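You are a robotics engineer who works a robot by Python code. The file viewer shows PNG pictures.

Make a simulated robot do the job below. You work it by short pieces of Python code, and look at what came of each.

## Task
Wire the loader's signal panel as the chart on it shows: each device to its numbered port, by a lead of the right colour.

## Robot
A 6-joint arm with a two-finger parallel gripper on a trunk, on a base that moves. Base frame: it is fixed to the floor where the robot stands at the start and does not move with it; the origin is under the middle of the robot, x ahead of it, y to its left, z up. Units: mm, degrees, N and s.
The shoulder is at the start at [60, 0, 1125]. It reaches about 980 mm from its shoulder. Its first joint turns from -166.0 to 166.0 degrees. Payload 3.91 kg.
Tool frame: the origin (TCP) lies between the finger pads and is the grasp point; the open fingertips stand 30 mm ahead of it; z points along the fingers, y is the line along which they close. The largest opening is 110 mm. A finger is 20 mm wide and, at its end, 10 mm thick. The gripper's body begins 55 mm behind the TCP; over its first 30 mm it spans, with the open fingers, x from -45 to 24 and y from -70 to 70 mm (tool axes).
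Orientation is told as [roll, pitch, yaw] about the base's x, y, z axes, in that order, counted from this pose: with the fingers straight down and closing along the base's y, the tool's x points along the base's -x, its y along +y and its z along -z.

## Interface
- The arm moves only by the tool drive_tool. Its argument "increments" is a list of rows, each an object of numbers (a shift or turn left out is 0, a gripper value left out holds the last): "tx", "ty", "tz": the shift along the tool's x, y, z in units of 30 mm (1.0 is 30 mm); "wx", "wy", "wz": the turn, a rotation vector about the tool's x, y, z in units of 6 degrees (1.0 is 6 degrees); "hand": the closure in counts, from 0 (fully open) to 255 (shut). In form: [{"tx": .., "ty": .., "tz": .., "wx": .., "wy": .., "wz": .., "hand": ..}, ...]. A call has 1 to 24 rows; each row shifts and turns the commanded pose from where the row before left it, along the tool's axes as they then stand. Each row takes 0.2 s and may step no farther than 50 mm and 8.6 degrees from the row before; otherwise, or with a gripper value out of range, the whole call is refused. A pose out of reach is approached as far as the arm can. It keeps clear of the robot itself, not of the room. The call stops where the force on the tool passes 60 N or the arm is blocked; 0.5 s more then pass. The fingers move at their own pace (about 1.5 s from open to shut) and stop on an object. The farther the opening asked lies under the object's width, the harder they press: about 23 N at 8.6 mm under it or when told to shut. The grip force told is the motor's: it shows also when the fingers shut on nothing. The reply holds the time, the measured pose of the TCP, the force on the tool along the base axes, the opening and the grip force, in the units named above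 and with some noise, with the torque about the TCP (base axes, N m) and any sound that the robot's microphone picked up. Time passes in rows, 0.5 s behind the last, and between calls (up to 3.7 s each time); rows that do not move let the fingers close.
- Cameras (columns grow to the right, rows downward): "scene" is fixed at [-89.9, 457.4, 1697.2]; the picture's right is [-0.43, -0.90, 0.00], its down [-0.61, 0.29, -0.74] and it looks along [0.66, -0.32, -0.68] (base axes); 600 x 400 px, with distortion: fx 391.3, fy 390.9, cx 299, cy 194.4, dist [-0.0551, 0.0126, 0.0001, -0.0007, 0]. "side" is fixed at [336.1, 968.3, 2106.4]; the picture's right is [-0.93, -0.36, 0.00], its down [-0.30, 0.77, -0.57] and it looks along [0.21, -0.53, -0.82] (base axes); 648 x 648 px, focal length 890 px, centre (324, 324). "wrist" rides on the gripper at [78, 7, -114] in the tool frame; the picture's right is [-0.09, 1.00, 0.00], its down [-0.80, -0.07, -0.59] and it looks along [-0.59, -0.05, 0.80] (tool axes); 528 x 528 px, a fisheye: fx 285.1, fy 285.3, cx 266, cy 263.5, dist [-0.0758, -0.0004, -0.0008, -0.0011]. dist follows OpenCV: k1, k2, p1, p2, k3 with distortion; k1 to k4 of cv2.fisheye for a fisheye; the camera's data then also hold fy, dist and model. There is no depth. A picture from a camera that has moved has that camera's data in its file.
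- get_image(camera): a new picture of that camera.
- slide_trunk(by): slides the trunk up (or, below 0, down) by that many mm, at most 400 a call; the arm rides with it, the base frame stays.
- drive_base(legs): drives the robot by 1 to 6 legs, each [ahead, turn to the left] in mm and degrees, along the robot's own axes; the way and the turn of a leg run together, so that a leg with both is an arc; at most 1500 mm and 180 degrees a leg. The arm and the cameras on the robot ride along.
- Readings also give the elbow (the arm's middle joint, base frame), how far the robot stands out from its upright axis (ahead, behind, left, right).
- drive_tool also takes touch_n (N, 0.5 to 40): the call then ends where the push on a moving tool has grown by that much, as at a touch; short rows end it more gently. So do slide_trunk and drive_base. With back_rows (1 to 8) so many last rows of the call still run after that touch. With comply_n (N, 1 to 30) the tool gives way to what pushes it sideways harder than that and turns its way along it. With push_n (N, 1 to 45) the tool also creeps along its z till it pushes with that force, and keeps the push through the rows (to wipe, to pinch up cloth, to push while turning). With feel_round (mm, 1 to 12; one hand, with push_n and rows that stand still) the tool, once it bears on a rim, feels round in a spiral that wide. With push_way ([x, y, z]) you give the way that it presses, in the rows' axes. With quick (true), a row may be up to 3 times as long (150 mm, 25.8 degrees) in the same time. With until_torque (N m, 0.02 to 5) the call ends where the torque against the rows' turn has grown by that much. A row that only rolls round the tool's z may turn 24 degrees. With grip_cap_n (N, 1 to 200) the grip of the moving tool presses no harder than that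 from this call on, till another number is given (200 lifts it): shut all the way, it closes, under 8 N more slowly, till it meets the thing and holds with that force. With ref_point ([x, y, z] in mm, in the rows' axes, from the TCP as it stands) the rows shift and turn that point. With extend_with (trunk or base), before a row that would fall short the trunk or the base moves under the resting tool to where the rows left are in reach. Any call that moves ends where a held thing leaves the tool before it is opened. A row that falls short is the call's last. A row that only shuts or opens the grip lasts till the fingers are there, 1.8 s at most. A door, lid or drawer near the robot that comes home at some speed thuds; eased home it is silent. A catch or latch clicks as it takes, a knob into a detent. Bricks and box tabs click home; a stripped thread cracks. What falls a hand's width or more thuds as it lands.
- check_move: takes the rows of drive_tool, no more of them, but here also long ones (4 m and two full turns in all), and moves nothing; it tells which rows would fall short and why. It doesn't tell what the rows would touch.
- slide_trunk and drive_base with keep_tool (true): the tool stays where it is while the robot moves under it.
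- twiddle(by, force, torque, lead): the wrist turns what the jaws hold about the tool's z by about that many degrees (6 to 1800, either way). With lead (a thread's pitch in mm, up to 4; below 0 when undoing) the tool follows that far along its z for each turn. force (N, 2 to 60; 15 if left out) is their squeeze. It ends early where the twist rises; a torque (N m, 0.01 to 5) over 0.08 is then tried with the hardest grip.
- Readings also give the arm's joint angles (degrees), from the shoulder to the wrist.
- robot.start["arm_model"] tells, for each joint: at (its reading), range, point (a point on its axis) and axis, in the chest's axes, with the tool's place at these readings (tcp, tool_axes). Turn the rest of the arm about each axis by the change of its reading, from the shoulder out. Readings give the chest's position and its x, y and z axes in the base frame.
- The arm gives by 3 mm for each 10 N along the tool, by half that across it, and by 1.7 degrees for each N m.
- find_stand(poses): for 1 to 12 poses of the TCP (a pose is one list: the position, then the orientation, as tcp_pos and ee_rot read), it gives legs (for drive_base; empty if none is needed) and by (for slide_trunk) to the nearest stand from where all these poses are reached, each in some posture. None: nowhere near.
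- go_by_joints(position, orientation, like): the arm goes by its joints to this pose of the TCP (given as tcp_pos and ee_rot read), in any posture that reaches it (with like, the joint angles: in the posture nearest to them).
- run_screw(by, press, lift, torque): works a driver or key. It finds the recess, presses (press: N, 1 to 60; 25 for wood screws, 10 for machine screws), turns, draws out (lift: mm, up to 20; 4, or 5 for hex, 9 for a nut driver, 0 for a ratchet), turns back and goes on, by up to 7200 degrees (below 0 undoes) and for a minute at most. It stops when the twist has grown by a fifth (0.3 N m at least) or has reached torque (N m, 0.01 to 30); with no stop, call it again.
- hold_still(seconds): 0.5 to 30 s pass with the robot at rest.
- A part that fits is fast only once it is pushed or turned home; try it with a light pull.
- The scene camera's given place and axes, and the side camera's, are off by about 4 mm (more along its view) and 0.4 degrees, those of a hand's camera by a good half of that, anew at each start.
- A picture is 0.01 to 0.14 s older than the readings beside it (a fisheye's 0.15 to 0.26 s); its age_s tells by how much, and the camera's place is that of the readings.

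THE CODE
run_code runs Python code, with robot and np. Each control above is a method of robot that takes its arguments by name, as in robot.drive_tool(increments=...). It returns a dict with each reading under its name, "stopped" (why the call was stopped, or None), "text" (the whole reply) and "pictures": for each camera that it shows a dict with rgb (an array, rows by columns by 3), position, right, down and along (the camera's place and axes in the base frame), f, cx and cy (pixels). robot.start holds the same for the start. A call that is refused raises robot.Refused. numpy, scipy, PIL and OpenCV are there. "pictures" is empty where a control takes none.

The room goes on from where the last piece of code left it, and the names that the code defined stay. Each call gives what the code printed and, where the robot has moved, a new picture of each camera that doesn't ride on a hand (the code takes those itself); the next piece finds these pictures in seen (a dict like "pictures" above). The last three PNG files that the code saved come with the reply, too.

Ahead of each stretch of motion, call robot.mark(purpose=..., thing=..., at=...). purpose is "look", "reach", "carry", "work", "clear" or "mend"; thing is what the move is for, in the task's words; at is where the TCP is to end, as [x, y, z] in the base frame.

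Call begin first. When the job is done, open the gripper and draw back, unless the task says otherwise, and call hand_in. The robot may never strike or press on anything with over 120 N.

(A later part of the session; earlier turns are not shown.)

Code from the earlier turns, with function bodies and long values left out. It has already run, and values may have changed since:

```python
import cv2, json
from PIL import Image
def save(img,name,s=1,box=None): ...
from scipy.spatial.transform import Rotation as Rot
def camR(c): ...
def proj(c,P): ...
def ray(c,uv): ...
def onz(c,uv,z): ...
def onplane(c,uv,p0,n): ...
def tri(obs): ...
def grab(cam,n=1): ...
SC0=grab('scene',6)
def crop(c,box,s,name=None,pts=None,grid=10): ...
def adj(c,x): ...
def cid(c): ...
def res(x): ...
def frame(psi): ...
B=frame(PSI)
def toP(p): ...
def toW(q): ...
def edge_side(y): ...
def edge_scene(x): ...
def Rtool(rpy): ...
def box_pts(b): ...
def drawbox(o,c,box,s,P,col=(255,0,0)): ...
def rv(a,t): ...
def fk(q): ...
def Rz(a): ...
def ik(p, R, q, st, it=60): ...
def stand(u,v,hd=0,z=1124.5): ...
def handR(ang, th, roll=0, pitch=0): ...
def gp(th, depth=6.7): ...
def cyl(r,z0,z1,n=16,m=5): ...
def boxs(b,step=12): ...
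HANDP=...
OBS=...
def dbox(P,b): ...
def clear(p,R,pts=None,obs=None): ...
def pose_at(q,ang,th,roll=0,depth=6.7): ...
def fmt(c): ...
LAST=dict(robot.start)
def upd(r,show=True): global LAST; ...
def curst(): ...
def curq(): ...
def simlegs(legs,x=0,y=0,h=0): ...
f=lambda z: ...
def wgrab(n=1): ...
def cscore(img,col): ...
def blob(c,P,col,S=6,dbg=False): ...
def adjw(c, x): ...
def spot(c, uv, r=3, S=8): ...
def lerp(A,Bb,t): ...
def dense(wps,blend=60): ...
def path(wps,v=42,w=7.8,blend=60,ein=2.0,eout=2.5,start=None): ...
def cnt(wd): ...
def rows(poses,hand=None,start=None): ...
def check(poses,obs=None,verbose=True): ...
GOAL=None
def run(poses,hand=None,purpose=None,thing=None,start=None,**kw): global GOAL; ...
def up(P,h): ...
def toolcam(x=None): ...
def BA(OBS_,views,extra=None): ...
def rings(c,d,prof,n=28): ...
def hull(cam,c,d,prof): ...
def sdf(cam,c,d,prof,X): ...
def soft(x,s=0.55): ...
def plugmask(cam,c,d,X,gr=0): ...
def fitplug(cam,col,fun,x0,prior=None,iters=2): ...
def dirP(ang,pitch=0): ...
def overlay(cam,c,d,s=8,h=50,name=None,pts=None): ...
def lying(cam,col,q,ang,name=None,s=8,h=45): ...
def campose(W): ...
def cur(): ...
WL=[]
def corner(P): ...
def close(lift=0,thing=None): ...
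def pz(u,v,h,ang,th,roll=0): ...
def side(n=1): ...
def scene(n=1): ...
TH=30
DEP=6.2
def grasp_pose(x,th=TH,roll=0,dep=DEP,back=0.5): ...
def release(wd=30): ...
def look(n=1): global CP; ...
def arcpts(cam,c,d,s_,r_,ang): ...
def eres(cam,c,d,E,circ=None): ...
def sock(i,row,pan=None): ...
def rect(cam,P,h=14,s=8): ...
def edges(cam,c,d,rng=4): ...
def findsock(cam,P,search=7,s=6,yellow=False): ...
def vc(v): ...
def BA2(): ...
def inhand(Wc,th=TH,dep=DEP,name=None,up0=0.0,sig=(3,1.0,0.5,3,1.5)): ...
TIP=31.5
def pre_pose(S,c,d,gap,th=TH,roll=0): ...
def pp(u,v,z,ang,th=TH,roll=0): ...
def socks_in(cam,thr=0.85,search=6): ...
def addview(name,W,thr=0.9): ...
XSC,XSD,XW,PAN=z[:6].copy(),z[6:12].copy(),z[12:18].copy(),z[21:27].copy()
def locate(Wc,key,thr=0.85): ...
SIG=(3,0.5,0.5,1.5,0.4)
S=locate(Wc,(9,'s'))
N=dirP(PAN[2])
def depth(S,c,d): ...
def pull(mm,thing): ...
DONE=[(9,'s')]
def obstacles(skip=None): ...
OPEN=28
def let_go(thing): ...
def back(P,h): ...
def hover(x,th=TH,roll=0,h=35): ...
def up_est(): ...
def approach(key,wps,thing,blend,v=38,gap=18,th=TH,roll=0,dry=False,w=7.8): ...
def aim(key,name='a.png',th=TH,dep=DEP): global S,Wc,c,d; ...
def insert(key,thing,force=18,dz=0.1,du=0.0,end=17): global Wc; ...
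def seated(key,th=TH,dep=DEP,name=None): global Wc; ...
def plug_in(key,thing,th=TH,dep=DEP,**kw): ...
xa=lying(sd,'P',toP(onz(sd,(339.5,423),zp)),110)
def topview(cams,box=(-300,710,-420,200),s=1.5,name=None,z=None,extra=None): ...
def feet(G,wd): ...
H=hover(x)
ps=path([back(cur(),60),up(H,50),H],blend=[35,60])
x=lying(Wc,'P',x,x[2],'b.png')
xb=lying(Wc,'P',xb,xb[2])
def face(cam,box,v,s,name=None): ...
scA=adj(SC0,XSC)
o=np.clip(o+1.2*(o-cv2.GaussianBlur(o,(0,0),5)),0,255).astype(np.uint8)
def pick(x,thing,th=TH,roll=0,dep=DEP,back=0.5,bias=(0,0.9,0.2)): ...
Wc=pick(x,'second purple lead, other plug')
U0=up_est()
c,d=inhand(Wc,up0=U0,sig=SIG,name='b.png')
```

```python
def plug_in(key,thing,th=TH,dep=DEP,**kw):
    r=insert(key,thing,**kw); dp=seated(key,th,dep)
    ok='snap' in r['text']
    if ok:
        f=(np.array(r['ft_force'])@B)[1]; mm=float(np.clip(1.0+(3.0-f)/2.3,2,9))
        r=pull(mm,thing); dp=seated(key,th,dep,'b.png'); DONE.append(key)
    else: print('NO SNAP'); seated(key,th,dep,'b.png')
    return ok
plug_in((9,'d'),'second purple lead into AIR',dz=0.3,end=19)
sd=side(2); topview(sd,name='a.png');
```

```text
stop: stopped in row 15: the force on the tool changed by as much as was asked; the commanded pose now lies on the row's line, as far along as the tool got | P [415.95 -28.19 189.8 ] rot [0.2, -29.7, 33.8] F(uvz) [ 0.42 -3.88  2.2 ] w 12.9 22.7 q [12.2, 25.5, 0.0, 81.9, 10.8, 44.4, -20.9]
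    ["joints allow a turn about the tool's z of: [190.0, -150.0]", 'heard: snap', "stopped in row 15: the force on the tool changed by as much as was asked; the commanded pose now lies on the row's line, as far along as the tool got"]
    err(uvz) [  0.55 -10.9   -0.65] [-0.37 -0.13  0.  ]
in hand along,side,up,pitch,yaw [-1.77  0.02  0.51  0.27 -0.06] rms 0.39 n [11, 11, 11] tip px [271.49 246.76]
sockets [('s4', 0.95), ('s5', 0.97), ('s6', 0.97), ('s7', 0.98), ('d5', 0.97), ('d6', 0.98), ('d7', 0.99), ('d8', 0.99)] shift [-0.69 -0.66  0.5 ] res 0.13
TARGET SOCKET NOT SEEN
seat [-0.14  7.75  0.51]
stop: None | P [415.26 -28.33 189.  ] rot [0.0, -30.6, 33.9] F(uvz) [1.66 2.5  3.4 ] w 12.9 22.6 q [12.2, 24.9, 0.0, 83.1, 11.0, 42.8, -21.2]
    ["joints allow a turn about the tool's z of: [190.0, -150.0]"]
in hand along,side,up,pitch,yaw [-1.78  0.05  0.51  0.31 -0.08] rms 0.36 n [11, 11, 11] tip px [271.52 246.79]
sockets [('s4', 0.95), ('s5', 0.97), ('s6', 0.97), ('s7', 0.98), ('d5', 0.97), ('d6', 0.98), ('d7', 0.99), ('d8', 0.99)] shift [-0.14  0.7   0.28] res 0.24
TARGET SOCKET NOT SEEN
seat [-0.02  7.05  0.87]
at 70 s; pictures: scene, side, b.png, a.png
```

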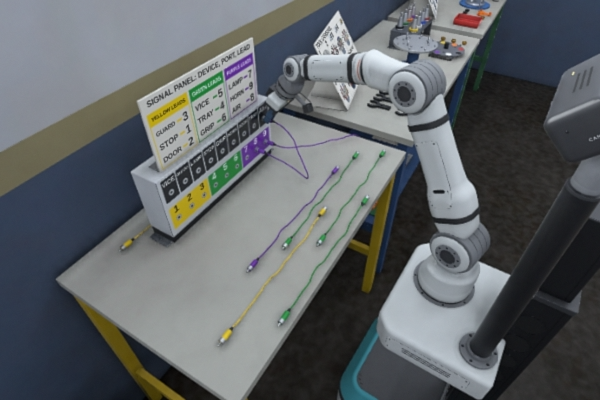

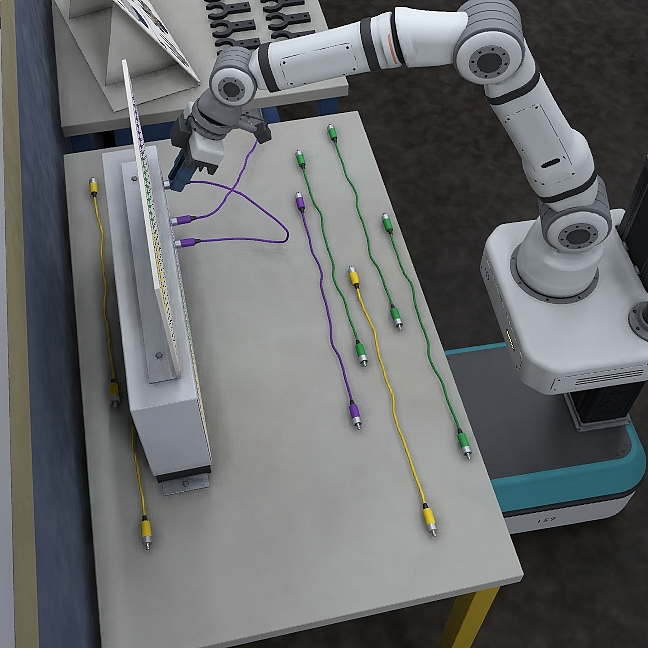

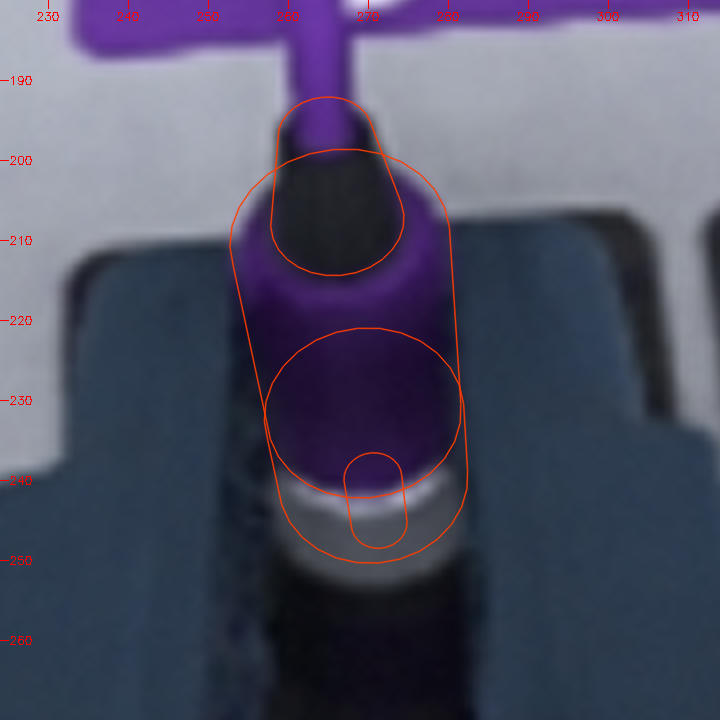

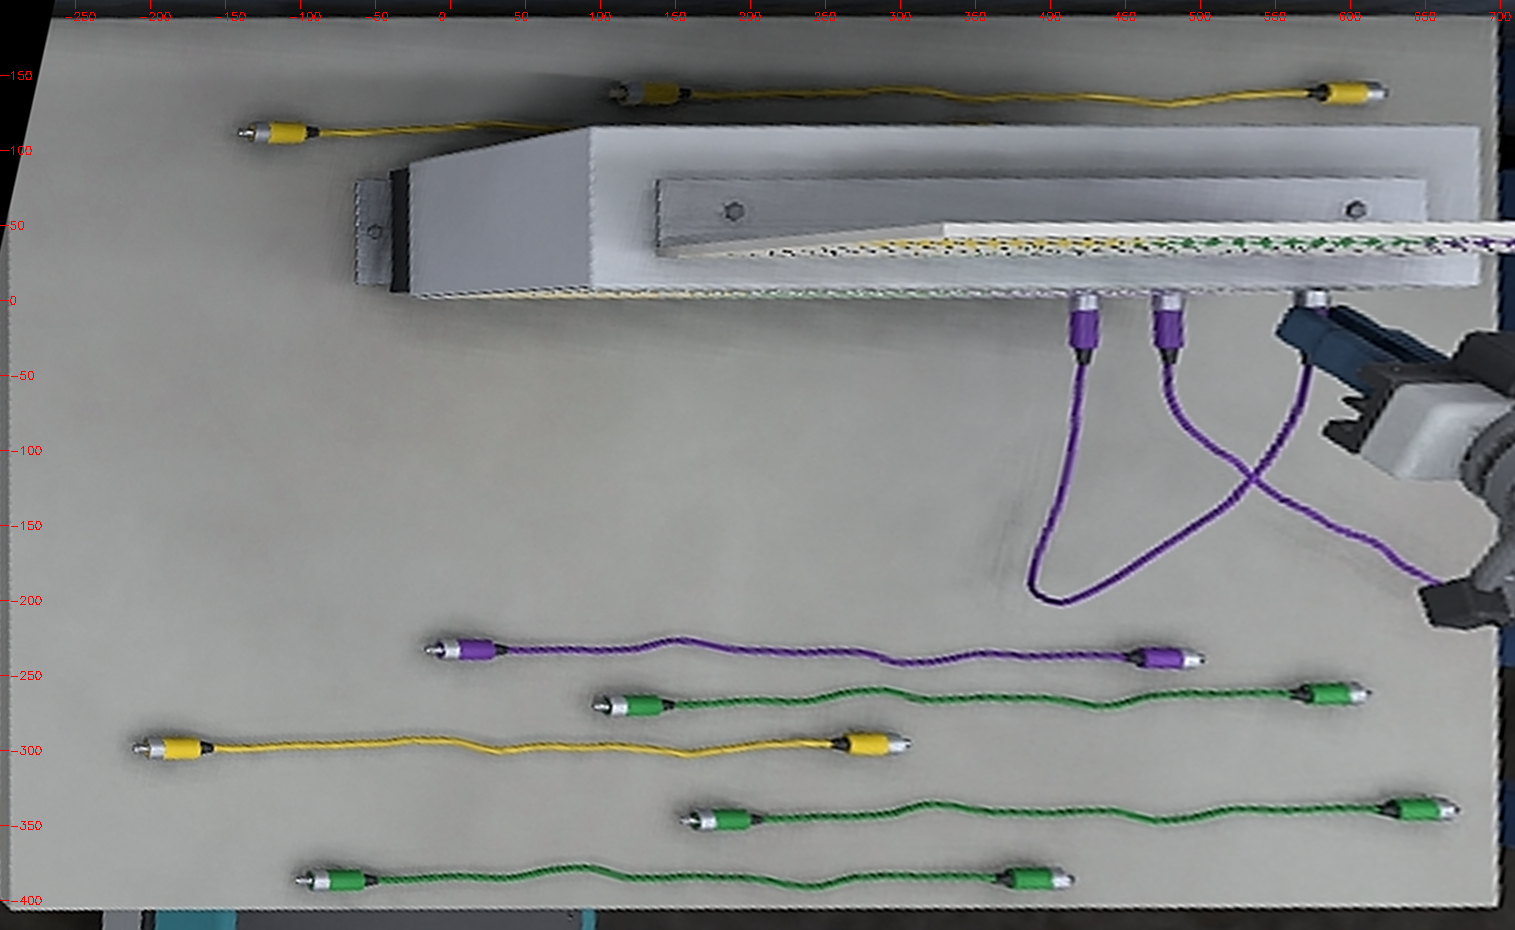

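```python
def goto(x,col,thing,last,lastthing,mid=None,th=TH,roll=0,wd=None,hback=55,blend=None,h=35):
    global Wc
    H=hover(x,th,roll,h); let_go(lastthing)
    wps=[back(cur(),hback)]+list(mid or [])+[up(H,50),H]
    ps=path(wps,blend=blend or [35]+[80]*len(mid or [])+[60]); em,wo=check(ps,obstacles(last)); assert em<1 and min(wo.values())>4
    r=run(ps,hand={4:cnt(wd)} if wd else None,purpose='reach',thing=thing)
    Wc=look(); x=lying(Wc,col,x,x[2])
    a=topview(Wc,(x[0]-70,x[0]+70,x[1]-60,x[1]+60),6,None,z=5,extra=feet(grasp_pose(x,th,roll),wd or OPEN)); b=cv2.resize(Wc['rgb'],(a.shape[0],)*2,interpolation=cv2.INTER_CUBIC)
    Image.fromarray(np.hstack([a,b])).save('a.png')
    return x
x=goto(np.array([15,-231.5,89.2]),'P','third purple lead',(9,'d'),'second purple lead in AIR',mid=[pp(280,-120,215,35)])
sd=side(3)
def seatview(sd,name):
    out=[]
    for row,z in (('d',PAN[5]),('s',PAN[4])):
        out.append(topview(sd,(-30,450,-75,20),3,None,z=z))
    Image.fromarray(np.vstack(out)).save(name)
seatview(sd,'b.png')
```

```text
stop: None | P [415.09 -28.22 188.5 ] rot [-0.1, -30.6, 33.9] F(uvz) [ 0.61 -0.17 -1.5 ] w 27.9 0.1 q [12.2, 25.0, 0.0, 83.1, 11.0, 42.7, -21.1]
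    ['mean force: [0.13, -0.06, 0.59]', "joints allow a turn about the tool's z of: [190.0, -150.0]"]
n 16 ikerr 0.0 qmin [ -20.    9.   83.   11.   44. -100.] qmax [ 12.  23. 112.  41.  53. -21.] dq 8.2 {'panel': 28}
stop: None | P [  25.38 -234.94   69.1 ] rot [0.8, -30.1, 122.3] F(uvz) [-0.89  0.11 -0.6 ] w 27.9 0.0 q [-20.3, 19.0, 0.0, 112.4, 41.1, 46.7, -99.5]
    ["joints allow a turn about the tool's z of: [270.0, -70.0]"]
    err(uvz) [-0.04 -3.29  4.32] [-0.69  0.11 -0.11]
plug [  18.58 -230.96   89.65] rms 0.104 grow -0.98
at 75 s; pictures: scene, side, a.png, b.png
```

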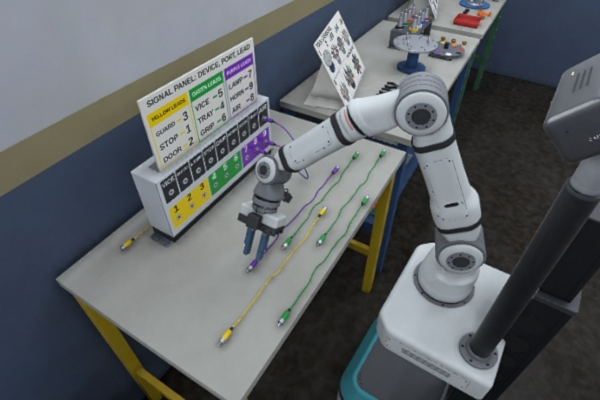

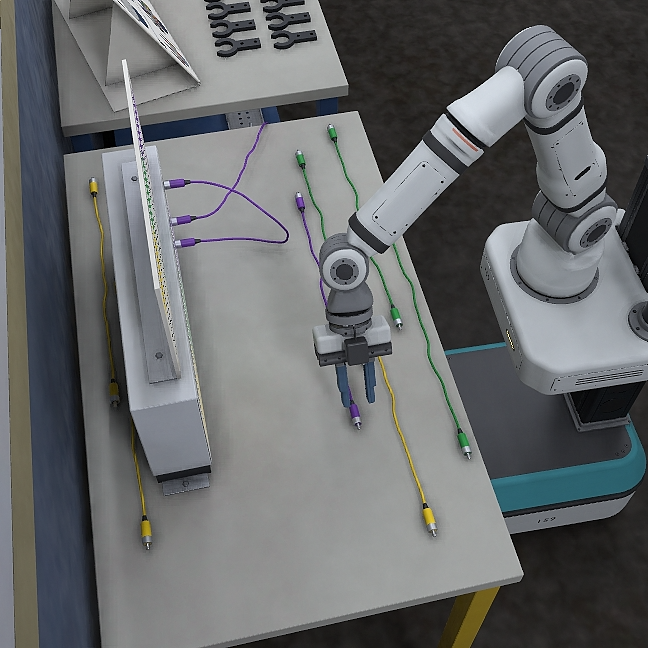

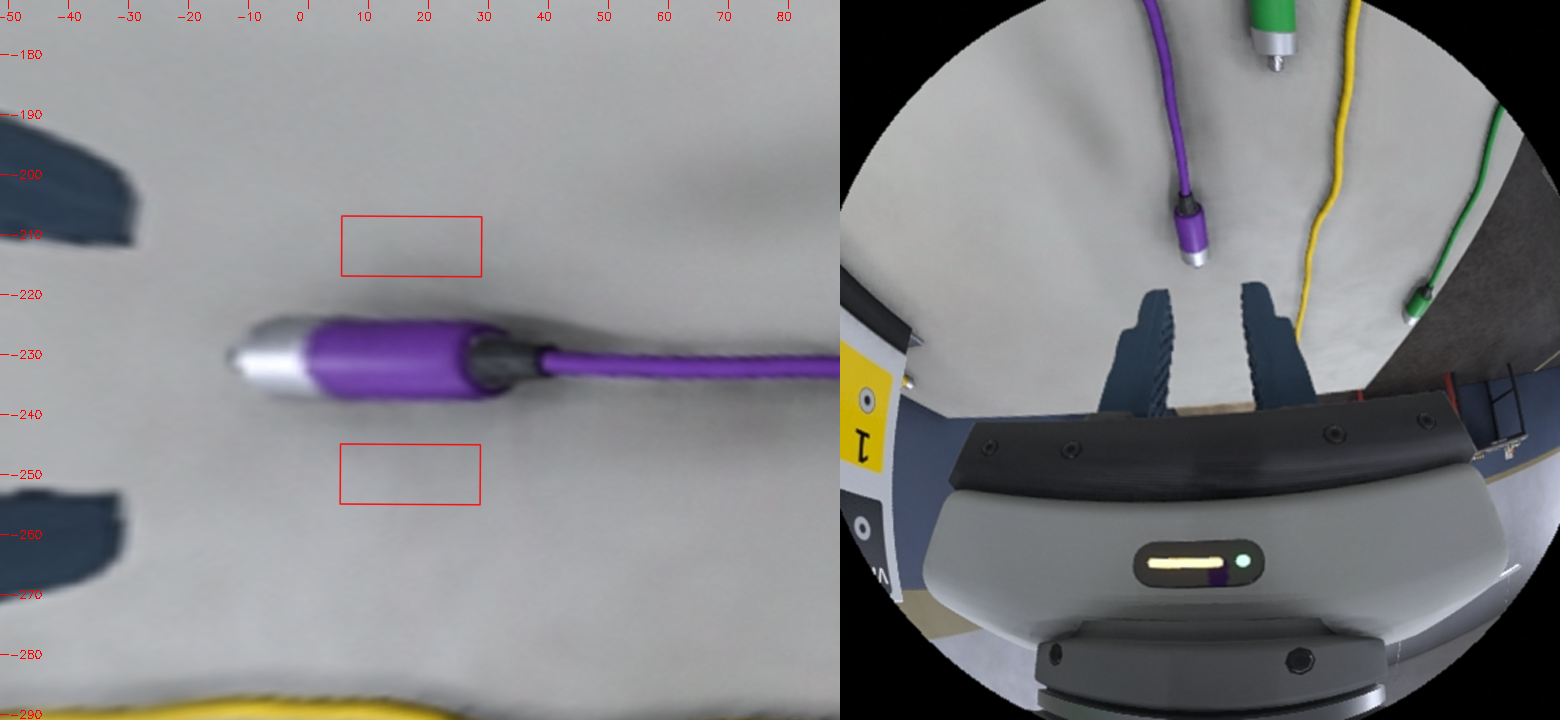

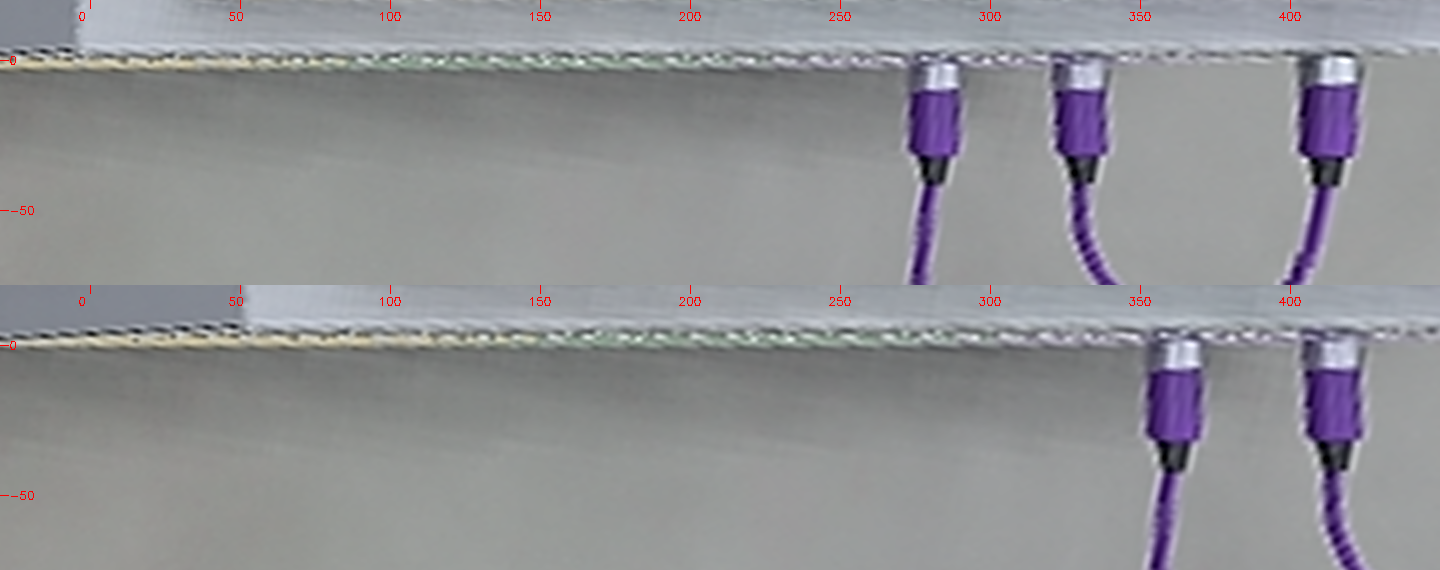

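```python
g=robot.get_image(camera='wrist'); print(g['text'],g['taken'],g['pictures']['wrist']['age_s'],g['pictures']['wrist']['position'],WL[-1]['position0'],WL[-1]['age_s'],LAST['t'])
Wc=look(2); x2=lying(Wc,'P',x,x[2]); print(toP(cur()[0]))
print([ (k[1]+str(k[0]),o) for k,uv,q,o in socks_in(Wc)])
print([ (k[1]+str(k[0]),o) for k,uv,q,o in socks_in(adjw(WL[-2],XW))])
```

```text
taken  0.205 [605.3 181.8 991.4] [605.3 181.8 991.4] 0.205 74.7
plug [  18.57 -230.96   89.79] rms 0.104 grow -0.98
[  25.75 -234.9    69.18]
[('s1', array([ 1.31, -2.58]))]
[('s1', array([ 1.33, -2.58]))]
at 75 s; pictures: none, as the robot has not moved
```

```python
r=upd(robot.hold_still(seconds=0.5)); Wc=look(1); print('err',(cur()[0]-GOAL[0])@B,np.degrees(Rot.from_matrix(cur()[1]@GOAL[1].T).as_rotvec())@B)
x=lying(Wc,'P',x,x[2]); print([ (k[1]+str(k[0]),o) for k,uv,q,o in socks_in(Wc)])
```

```text
stop: None | P [  25.52 -234.91   69.5 ] rot [0.8, -30.1, 122.2] F(uvz) [ 0.61 -0.17  0.6 ] w 27.9 0.0 q [-20.3, 19.0, 0.0, 112.4, 41.1, 46.7, -99.5]
    ['mean force: [-0.26, 0.51, 0.15]']
err [ 0.49 -3.23  4.81] [-0.71  0.1  -0.18]
plug [  15.03 -231.07   89.61] rms 0.113 grow -0.66
[('s1', array([0.53, 0.17]))]
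at 75 s; pictures: scene, side
```

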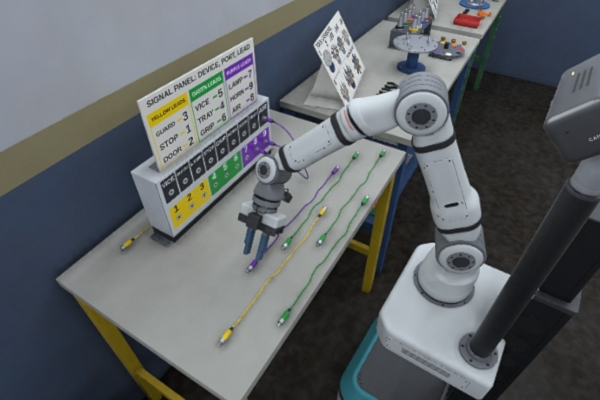

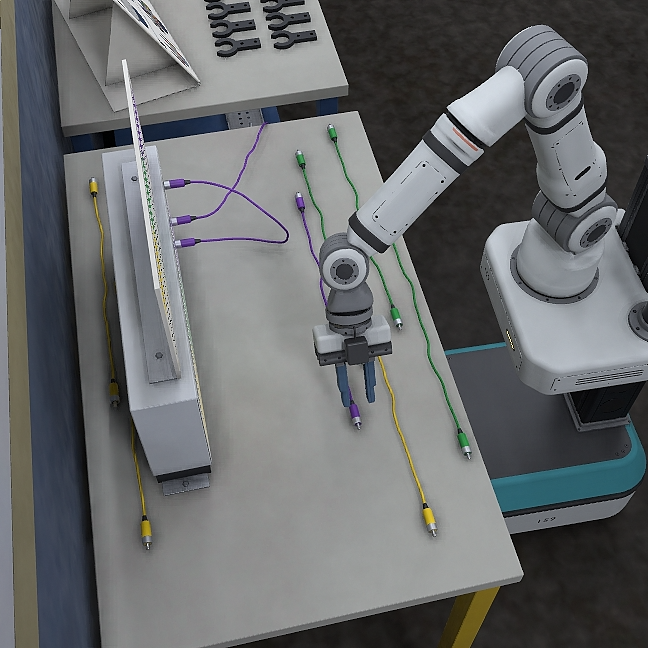

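```python
RC=cur()[1].copy()
def cmd(): return cur()[0],RC
def path(wps,v=42,w=7.8,blend=60,ein=2.0,eout=None,start=None,tail=(0.04,0.18,0.45,0.75)):
    D=dense([start or cmd()]+list(wps),blend); e=[0]
    for a,b in zip(D[:-1],D[1:]):
        e.append(e[-1]+1e-9+max(np.linalg.norm(b[0]-a[0])/v,np.degrees(Rot.from_matrix(a[1].T@b[1]).magnitude())/w))
    e=np.array(e); L=e[-1]; n=1
    while True:
        k=np.arange(n); sp=np.minimum(np.minimum(1,(k+1)/(ein+.5)),np.array([tail[n-1-i] if n-1-i<len(tail) else 1 for i in k]))
        if sp.sum()>=L: break
        n+=1
    ss=np.cumsum(sp)/sp.sum()*L; out=[]
    for s_ in ss:
        i=max(min(np.searchsorted(e,s_),len(e)-1),1); out.append(lerp(D[i-1],D[i],min(1,(s_-e[i-1])/(e[i]-e[i-1]))))
    return out
def run(poses,hand=None,purpose=None,thing=None,extra=(),free=True,**kw):
    global GOAL,RC
    if purpose: robot.mark(purpose=purpose,thing=thing,at=[round(float(x),1) for x in poses[-1][0]])
    rs=rows(poses,hand,cmd())+list(extra); GOAL=poses[-1]
    for i in range(0,len(rs),24):
        r=upd(robot.drive_tool(increments=rs[i:i+24],**kw))
        if r['stopped']: break
    p,R=cur(); print('    err(uvz)',(p-GOAL[0])@B,np.degrees(Rot.from_matrix(R@GOAL[1].T).as_rotvec())@B)
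    if r['stopped'] and np.degrees(Rot.from_matrix(R@GOAL[1].T).magnitude())>1.5: RC=R
    else: RC=lerp(GOAL,(p,R),0.3 if (free and not r['stopped']) else 0)[1]
    return r
def pick(x,thing,th=TH,roll=0,dep=DEP,back=0.5):
    G=grasp_pose(x,th,roll,dep,back); ps=path([G],v=17,tail=(0.25,0.65))
    r=run(ps,purpose='reach',thing=thing,extra=[dict(hand=255)])
    Wc=look(2); print('err',(cur()[0]-G[0])@B,'corner',corner(cur()))
    return Wc
def pull(mm,thing):
    p,R=cmd(); return run([(p-N*mm*.6,R),(p-N*mm,R)],purpose='work',thing=thing+' (light pull)',free=False)
def insert(key,thing,force=18,dz=0.4,du=0.0,end=19):
    p,R=cur(); base=S+B@np.array([du,0,dz])-R@(c+TIP*d); g=depth(S,c,d)[1]
    ds=[x_ for x_ in (-13,-8.5,-4.5,-2) if x_>g+2]+list(np.arange(0,end+.1,1.9))
    return run([(base+N*x_,RC) for x_ in ds],purpose='work',thing=thing,touch_n=force,free=False)
def grip(x,thing,th=TH,roll=0,dep=DEP,back=0.5):
    global Wc,U0,c,d
    Wc=pick(x,thing,th,roll,dep,back); U0=up_est(); c,d=inhand(Wc,th,dep,up0=U0,sig=SIG)
    assert 11.5<LAST['width']<14.5 and abs((c-gp(th,dep))@d)<6
grip(x,'third purple lead')
r=approach((7,'s'),[pp(22,-215,60,84),pp(130,-125,110,50),pp(305,-112,76,4)],'third purple lead to port 7',[40,70,50])
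aim((7,'s'))
```

```text
stop: None | P [  26.23 -228.78   28.5 ] rot [-0.4, -30.3, 123.8] F(uvz) [0.28 1.14 0.6 ] w 12.9 22.5 q [-20.1, 23.1, 0.0, 113.8, 45.2, 42.5, -106.5]
    ["joints allow a turn about the tool's z of: [270.0, -60.0]"]
    err(uvz) [ 0.78  2.36 -1.28] [0.35 0.3  0.37]
err [ 0.11  1.24 -1.6 ] corner -2.7642963817371538
in hand along,side,up,pitch,yaw [-0.76  0.04  1.51  0.13 -0.12] rms 0.3 n [11, 11, 11] tip px [271.64 248.77]
n 17 ikerr 0.0 qmin [ -20.   15.  100.    5.   24. -103.] qmax [  2.  24. 113.  44.  45.  -9.] dq 11.0 {'plugs8': 15, 'plugd9': 28}
stop: None | P [312.01 -53.95  95.9 ] rot [0.1, -29.9, 33.8] F(uvz) [ 0.25  0.19 -0.8 ] w 12.9 23.2 q [2.0, 24.0, 0.0, 99.7, 5.5, 26.6, -9.0]
    ["joints allow a turn about the tool's z of: [180.0, -160.0]"]
    err(uvz) [0.22 1.2  0.18] [ 0.03  0.09 -0.06]
in hand along,side,up,pitch,yaw [-1.49  0.09  1.3  -0.4   0.09] rms 0.31 n [11, 11, 11] tip px [271.8  247.55]
sockets [('s3', 0.96), ('s4', 0.99), ('s5', 0.99), ('s6', 0.99), ('s7', 0.9), ('d3', 0.98)] shift [0.98 1.34 0.23] res 0.59
tip-socket [ -0.71 -18.79  -0.19] dir [-0.01  1.   -0.01]
at 81 s; pictures: scene, side, a.png
```

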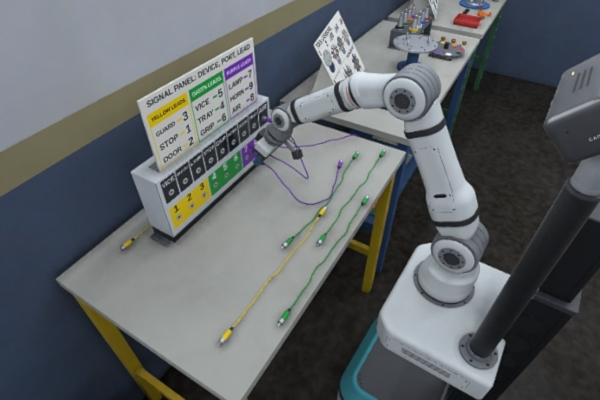

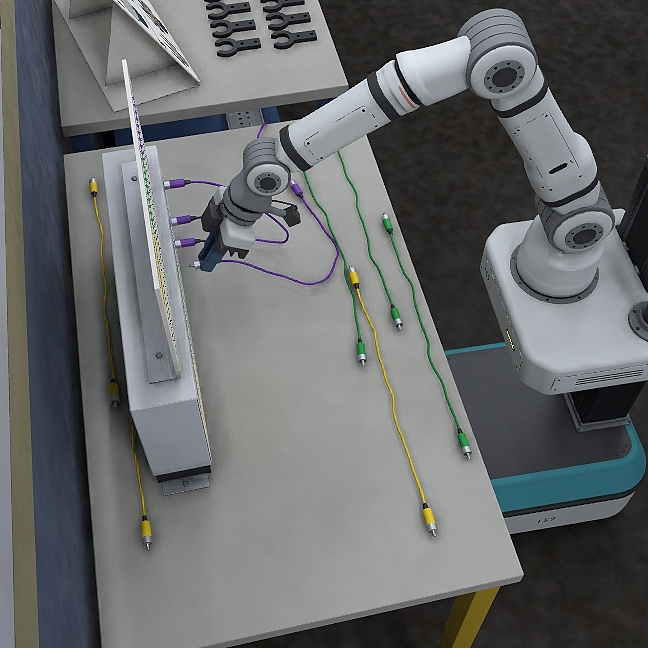

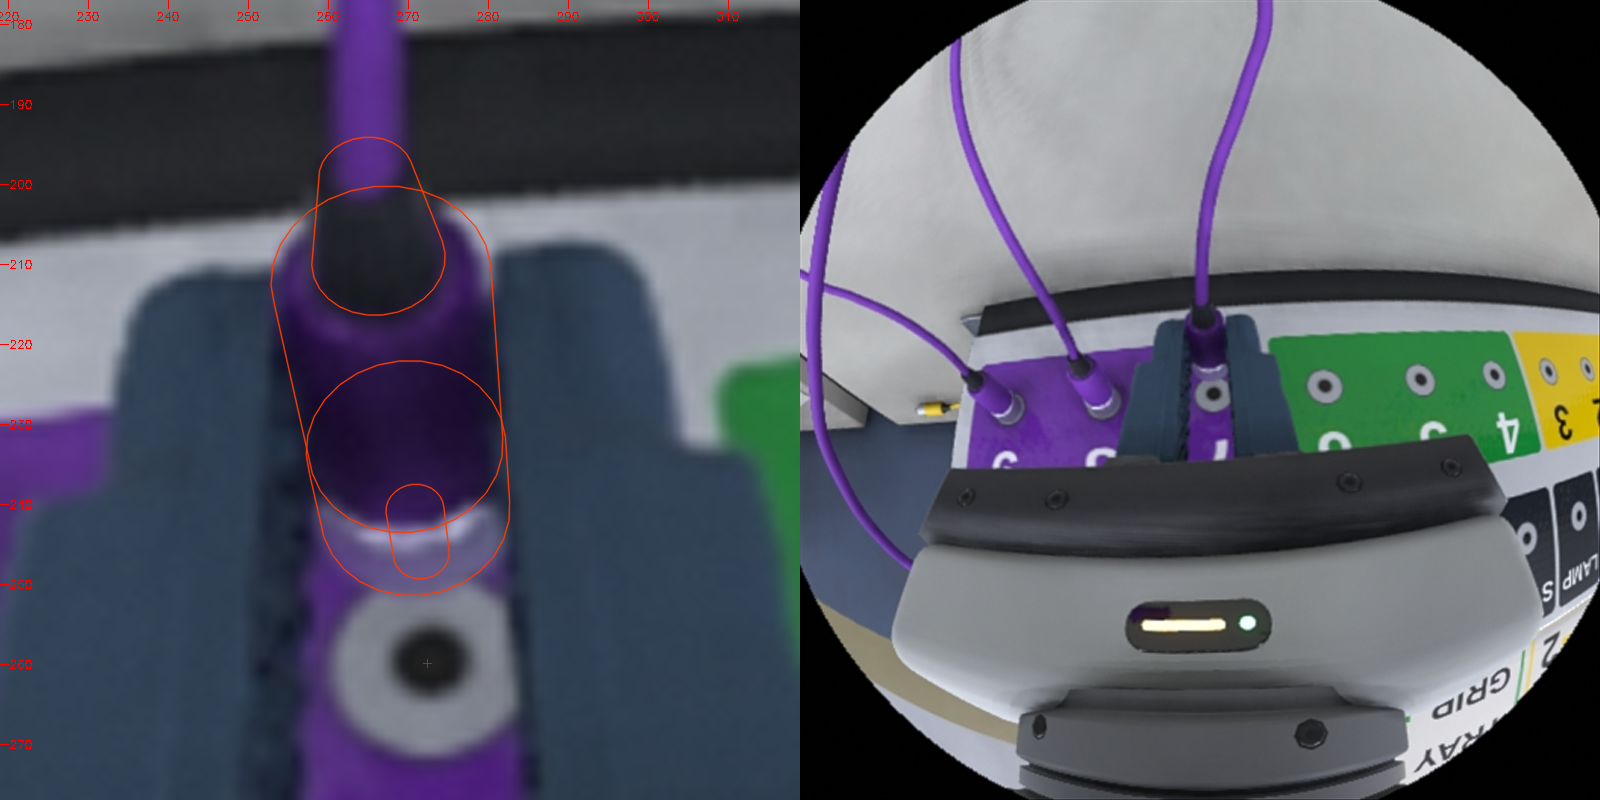

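```python
plug_in((7,'s'),'third purple lead into port 7')
sd=side(2); topview(sd,name='a.png');
```

```text
stop: stopped in row 15: the force on the tool changed by as much as was asked; the commanded pose now lies on the row's line, as far along as the tool got | P [312.64 -27.35  97.2 ] rot [0.0, -29.7, 34.0] F(uvz) [-0.63 -4.02  1.  ] w 12.5 23.4 q [1.7, 27.4, 0.0, 93.9, 4.7, 29.3, -8.0]
    ["joints allow a turn about the tool's z of: [180.0, -160.0]", 'heard: snap', "stopped in row 15: the force on the tool changed by as much as was asked; the commanded pose now lies on the row's line, as far along as the tool got"]
    err(uvz) [ -0.17 -11.23   0.61] [-0.18 -0.03  0.11]
in hand along,side,up,pitch,yaw [-1.5   0.05  1.24 -0.18 -0.03] rms 0.42 n [11, 11, 11] tip px [271.63 247.63]
sockets [('s3', 0.95), ('s4', 0.98), ('s5', 0.99), ('s6', 0.99), ('d4', 0.98)] shift [0.56 0.05 0.46] res 0.11
TARGET SOCKET NOT SEEN
seat [-0.17  8.59  0.19]
stop: None | P [312.61 -27.58  96.8 ] rot [0.0, -30.3, 33.9] F(uvz) [-0.84  5.24  1.9 ] w 12.5 23.2 q [1.8, 27.1, 0.0, 94.6, 4.9, 28.2, -8.3]
    ["joints allow a turn about the tool's z of: [180.0, -160.0]"]
    err(uvz) [ 0.36  4.14 -0.19] [ 0.42 -0.02  0.01]
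in hand along,side,up,pitch,yaw [-1.64  0.13  1.28  0.13 -0.15] rms 0.36 n [11, 11, 11] tip px [271.65 247.82]
sockets [('s3', 0.95), ('s4', 0.98), ('s5', 0.99), ('s6', 0.99), ('d4', 0.98)] shift [-0.52 -0.13  1.06] res 0.33
TARGET SOCKET NOT SEEN
seat [-0.15  8.47  0.43]
at 86 s; pictures: scene, side, b.png, a.png
```

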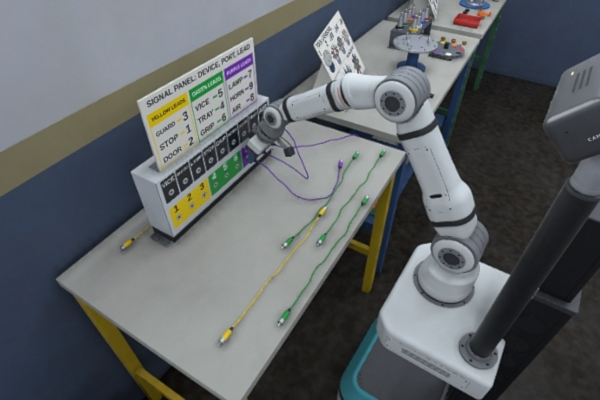

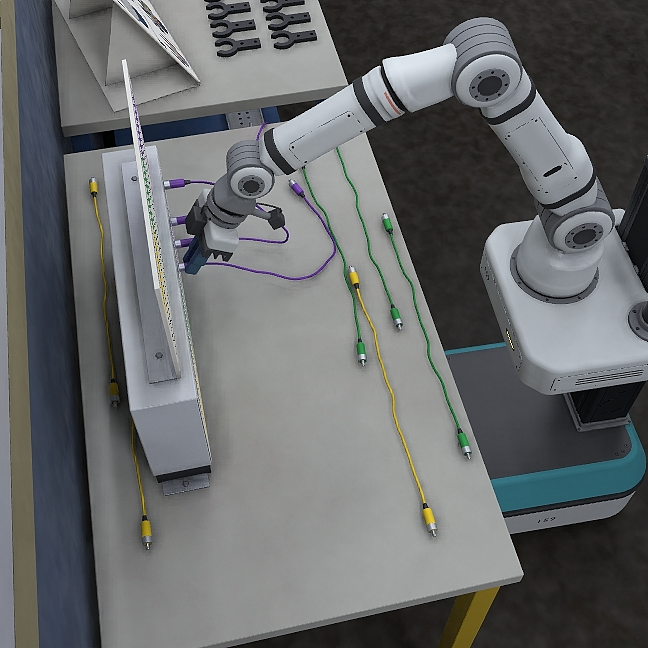

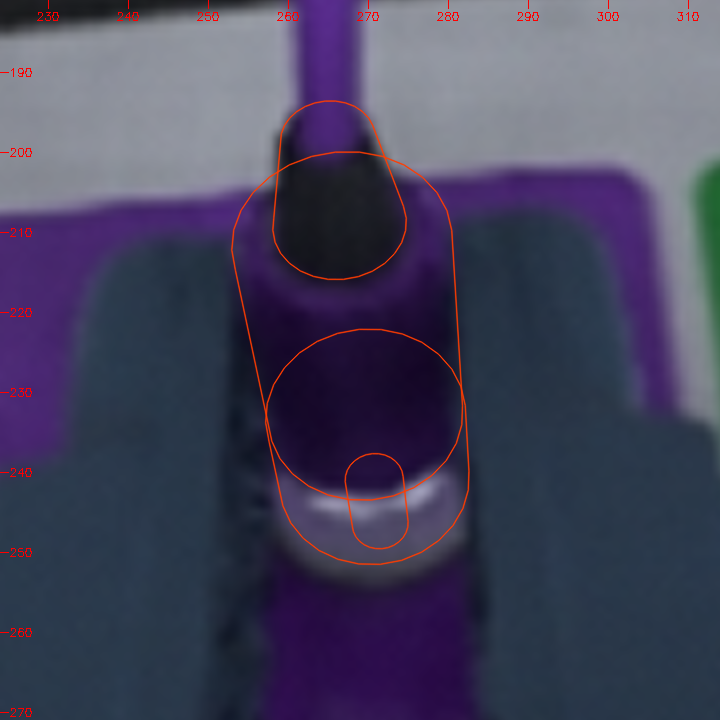

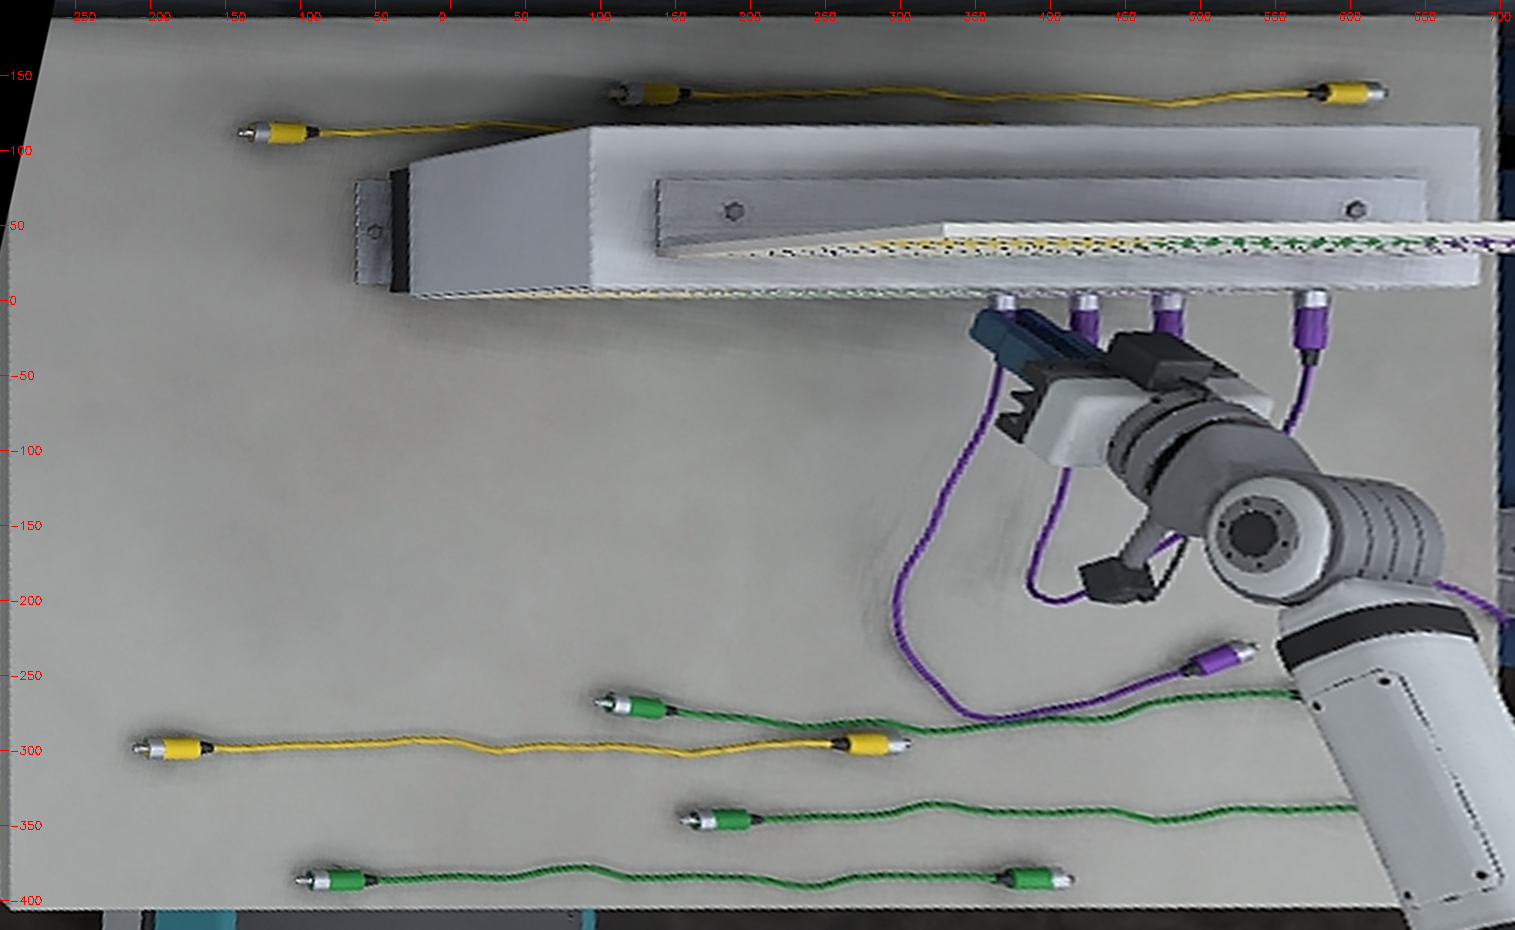

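```python
HANDP=np.vstack([HANDP,boxs(((-10,10),(-24,24),(5,30)),8)])
LOOPS=[(8,9)]
def obstacles(skip=None):
    o=dict(OBS); o['panel']=((-40,452),(3,90),(0,223)); o['chart']=((-6,420),(18,26),(223,425))
    for k in DONE:
        if k==skip: continue
        q=toP(sock(*k)); o['plug%s%d'%(k[1],k[0])]=((q[0]-8,q[0]+8),(-70,3),(q[2]-12,q[2]+8))
    for a,b in LOOPS:
        if skip==(b,'d'): continue
        ua,ub=toP(sock(a,'s'))[0],toP(sock(b,'d'))[0]; um=ub+0.25*(ua-ub)
        o['loopA%d'%b]=((min(um,ub)-5,max(um,ub)+5),(-125,-60),(60,160))
        um=ub+0.15*(ua-ub); o['loopB%d'%b]=((min(ua,um),max(ua,um)),(-195,-125),(0,100))
    return o
x=goto(np.array([582.5,-260.5,-90]),'G','first green lead',(7,'s'),'third purple lead in port 7',mid=[pp(385,-200,175,-35)],hback=90,blend=[50,70,60])
```

```text
stop: None | P [313.3  -28.16  94.9 ] rot [0.0, -30.2, 33.9] F(uvz) [0.03 0.22 0.6 ] w 27.7 0.1 q [1.8, 27.2, 0.0, 94.4, 4.9, 28.4, -8.3]
    ['mean force: [-0.63, -0.31, -0.26]', "joints allow a turn about the tool's z of: [180.0, -160.0]"]
n 18 ikerr 0.0 qmin [  2.   2.  95. -42.  30.  -8.] qmax [ 23.  25. 115.   5.  46.  95.] dq 11.0 {'panel': 16, 'plugs8': 18, 'plugd9': 26, 'loopA9': 16}
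stop: None | P [ 571.32 -262.85   66.  ] rot [0.2, -30.0, -56.0] F(uvz) [0.86 0.39 0.2 ] w 27.7 0.0 q [22.8, 18.4, 0.0, 113.7, -42.0, 41.9, 94.8]
    ["joints allow a turn about the tool's z of: [70.0, -260.0]"]
    err(uvz) [-0.76 -2.35  1.22] [0.17 0.   0.48]
plug [ 580.26 -261.04  -88.91] rms 0.093 grow -0.93
at 91 s; pictures: scene, side, a.png
```

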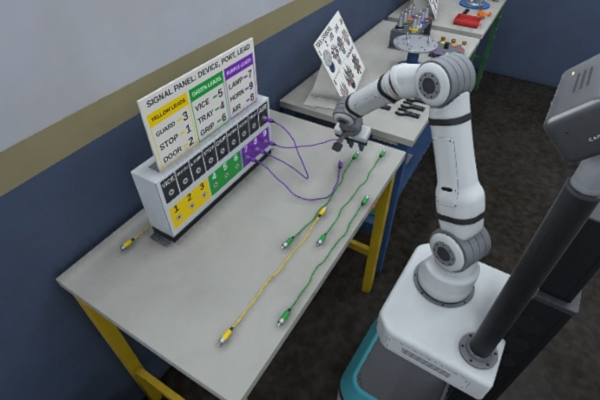

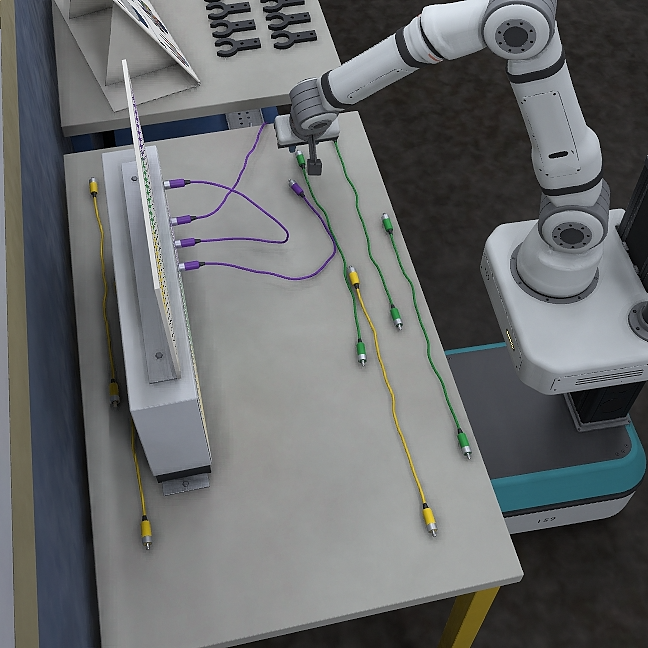

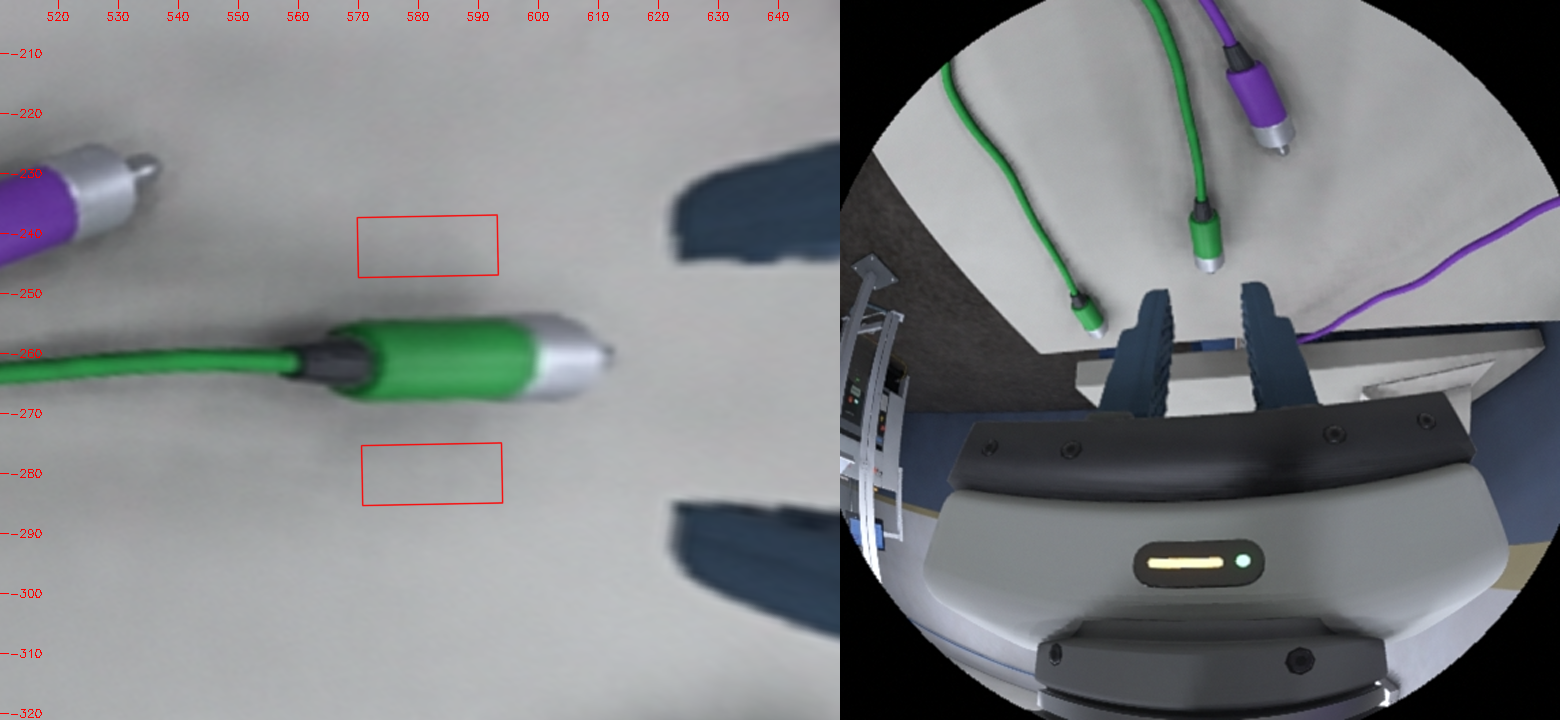

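```python
grip(x,'first green lead')
r=approach((5,'s'),[pp(570,-262,80,-87),pp(390,-250,190,-55),pp(212,-135,100,-5)],'first green lead to port 5',[50,90,60])
aim((5,'s'))
```

```text
stop: None | P [ 570.43 -259.85   29.4 ] rot [0.1, -29.9, -55.5] F(uvz) [-0.44 -0.31  0.3 ] w 12.7 23.6 q [22.5, 21.9, 0.0, 115.5, -46.4, 38.1, 100.3]
    ["joints allow a turn about the tool's z of: [70.0, -270.0]"]
    err(uvz) [ 0.59  1.39 -0.38] [ 0.08  0.1  -0.15]
err [-0.73  1.34  0.31] corner -0.9029488365883935
in hand along,side,up,pitch,yaw [ 2.21  0.15  0.49  0.4  -0.01] rms 0.21 n [11, 11, 11] tip px [272.13 249.57]
n 19 ikerr 0.0 qmin [-11.  -2. 100. -45.  27.  12.] qmax [ 22.  24. 118.  -7.  48.  98.] dq 9.1 {'panel': 38}
stop: None | P [210.31 -57.55  94.4 ] rot [-0.3, -29.6, 33.8] F(uvz) [ 0.58 -0.39 -0.2 ] w 12.7 23.4 q [-9.3, 23.9, 0.0, 100.0, -7.9, 26.9, 12.8]
    ["joints allow a turn about the tool's z of: [160.0, -180.0]"]
    err(uvz) [ 2.65  0.77 -2.41] [-0.   -0.26 -0.15]
in hand along,side,up,pitch,yaw [ 0.71  0.24  0.4   1.27 -0.25] rms 0.26 n [11, 11, 11] tip px [271.95 249.08]
sockets [('s1', 0.96), ('s2', 0.97), ('s3', 0.98), ('s4', 0.99), ('s6', 0.98), ('d1', 0.98)] shift [ 0.25  0.75 -0.16] res 0.12
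TARGET SOCKET NOT SEEN
tip-socket [  2.22 -20.69  -1.29] dir [0.   1.   0.01]
at 97 s; pictures: scene, side, a.png
```

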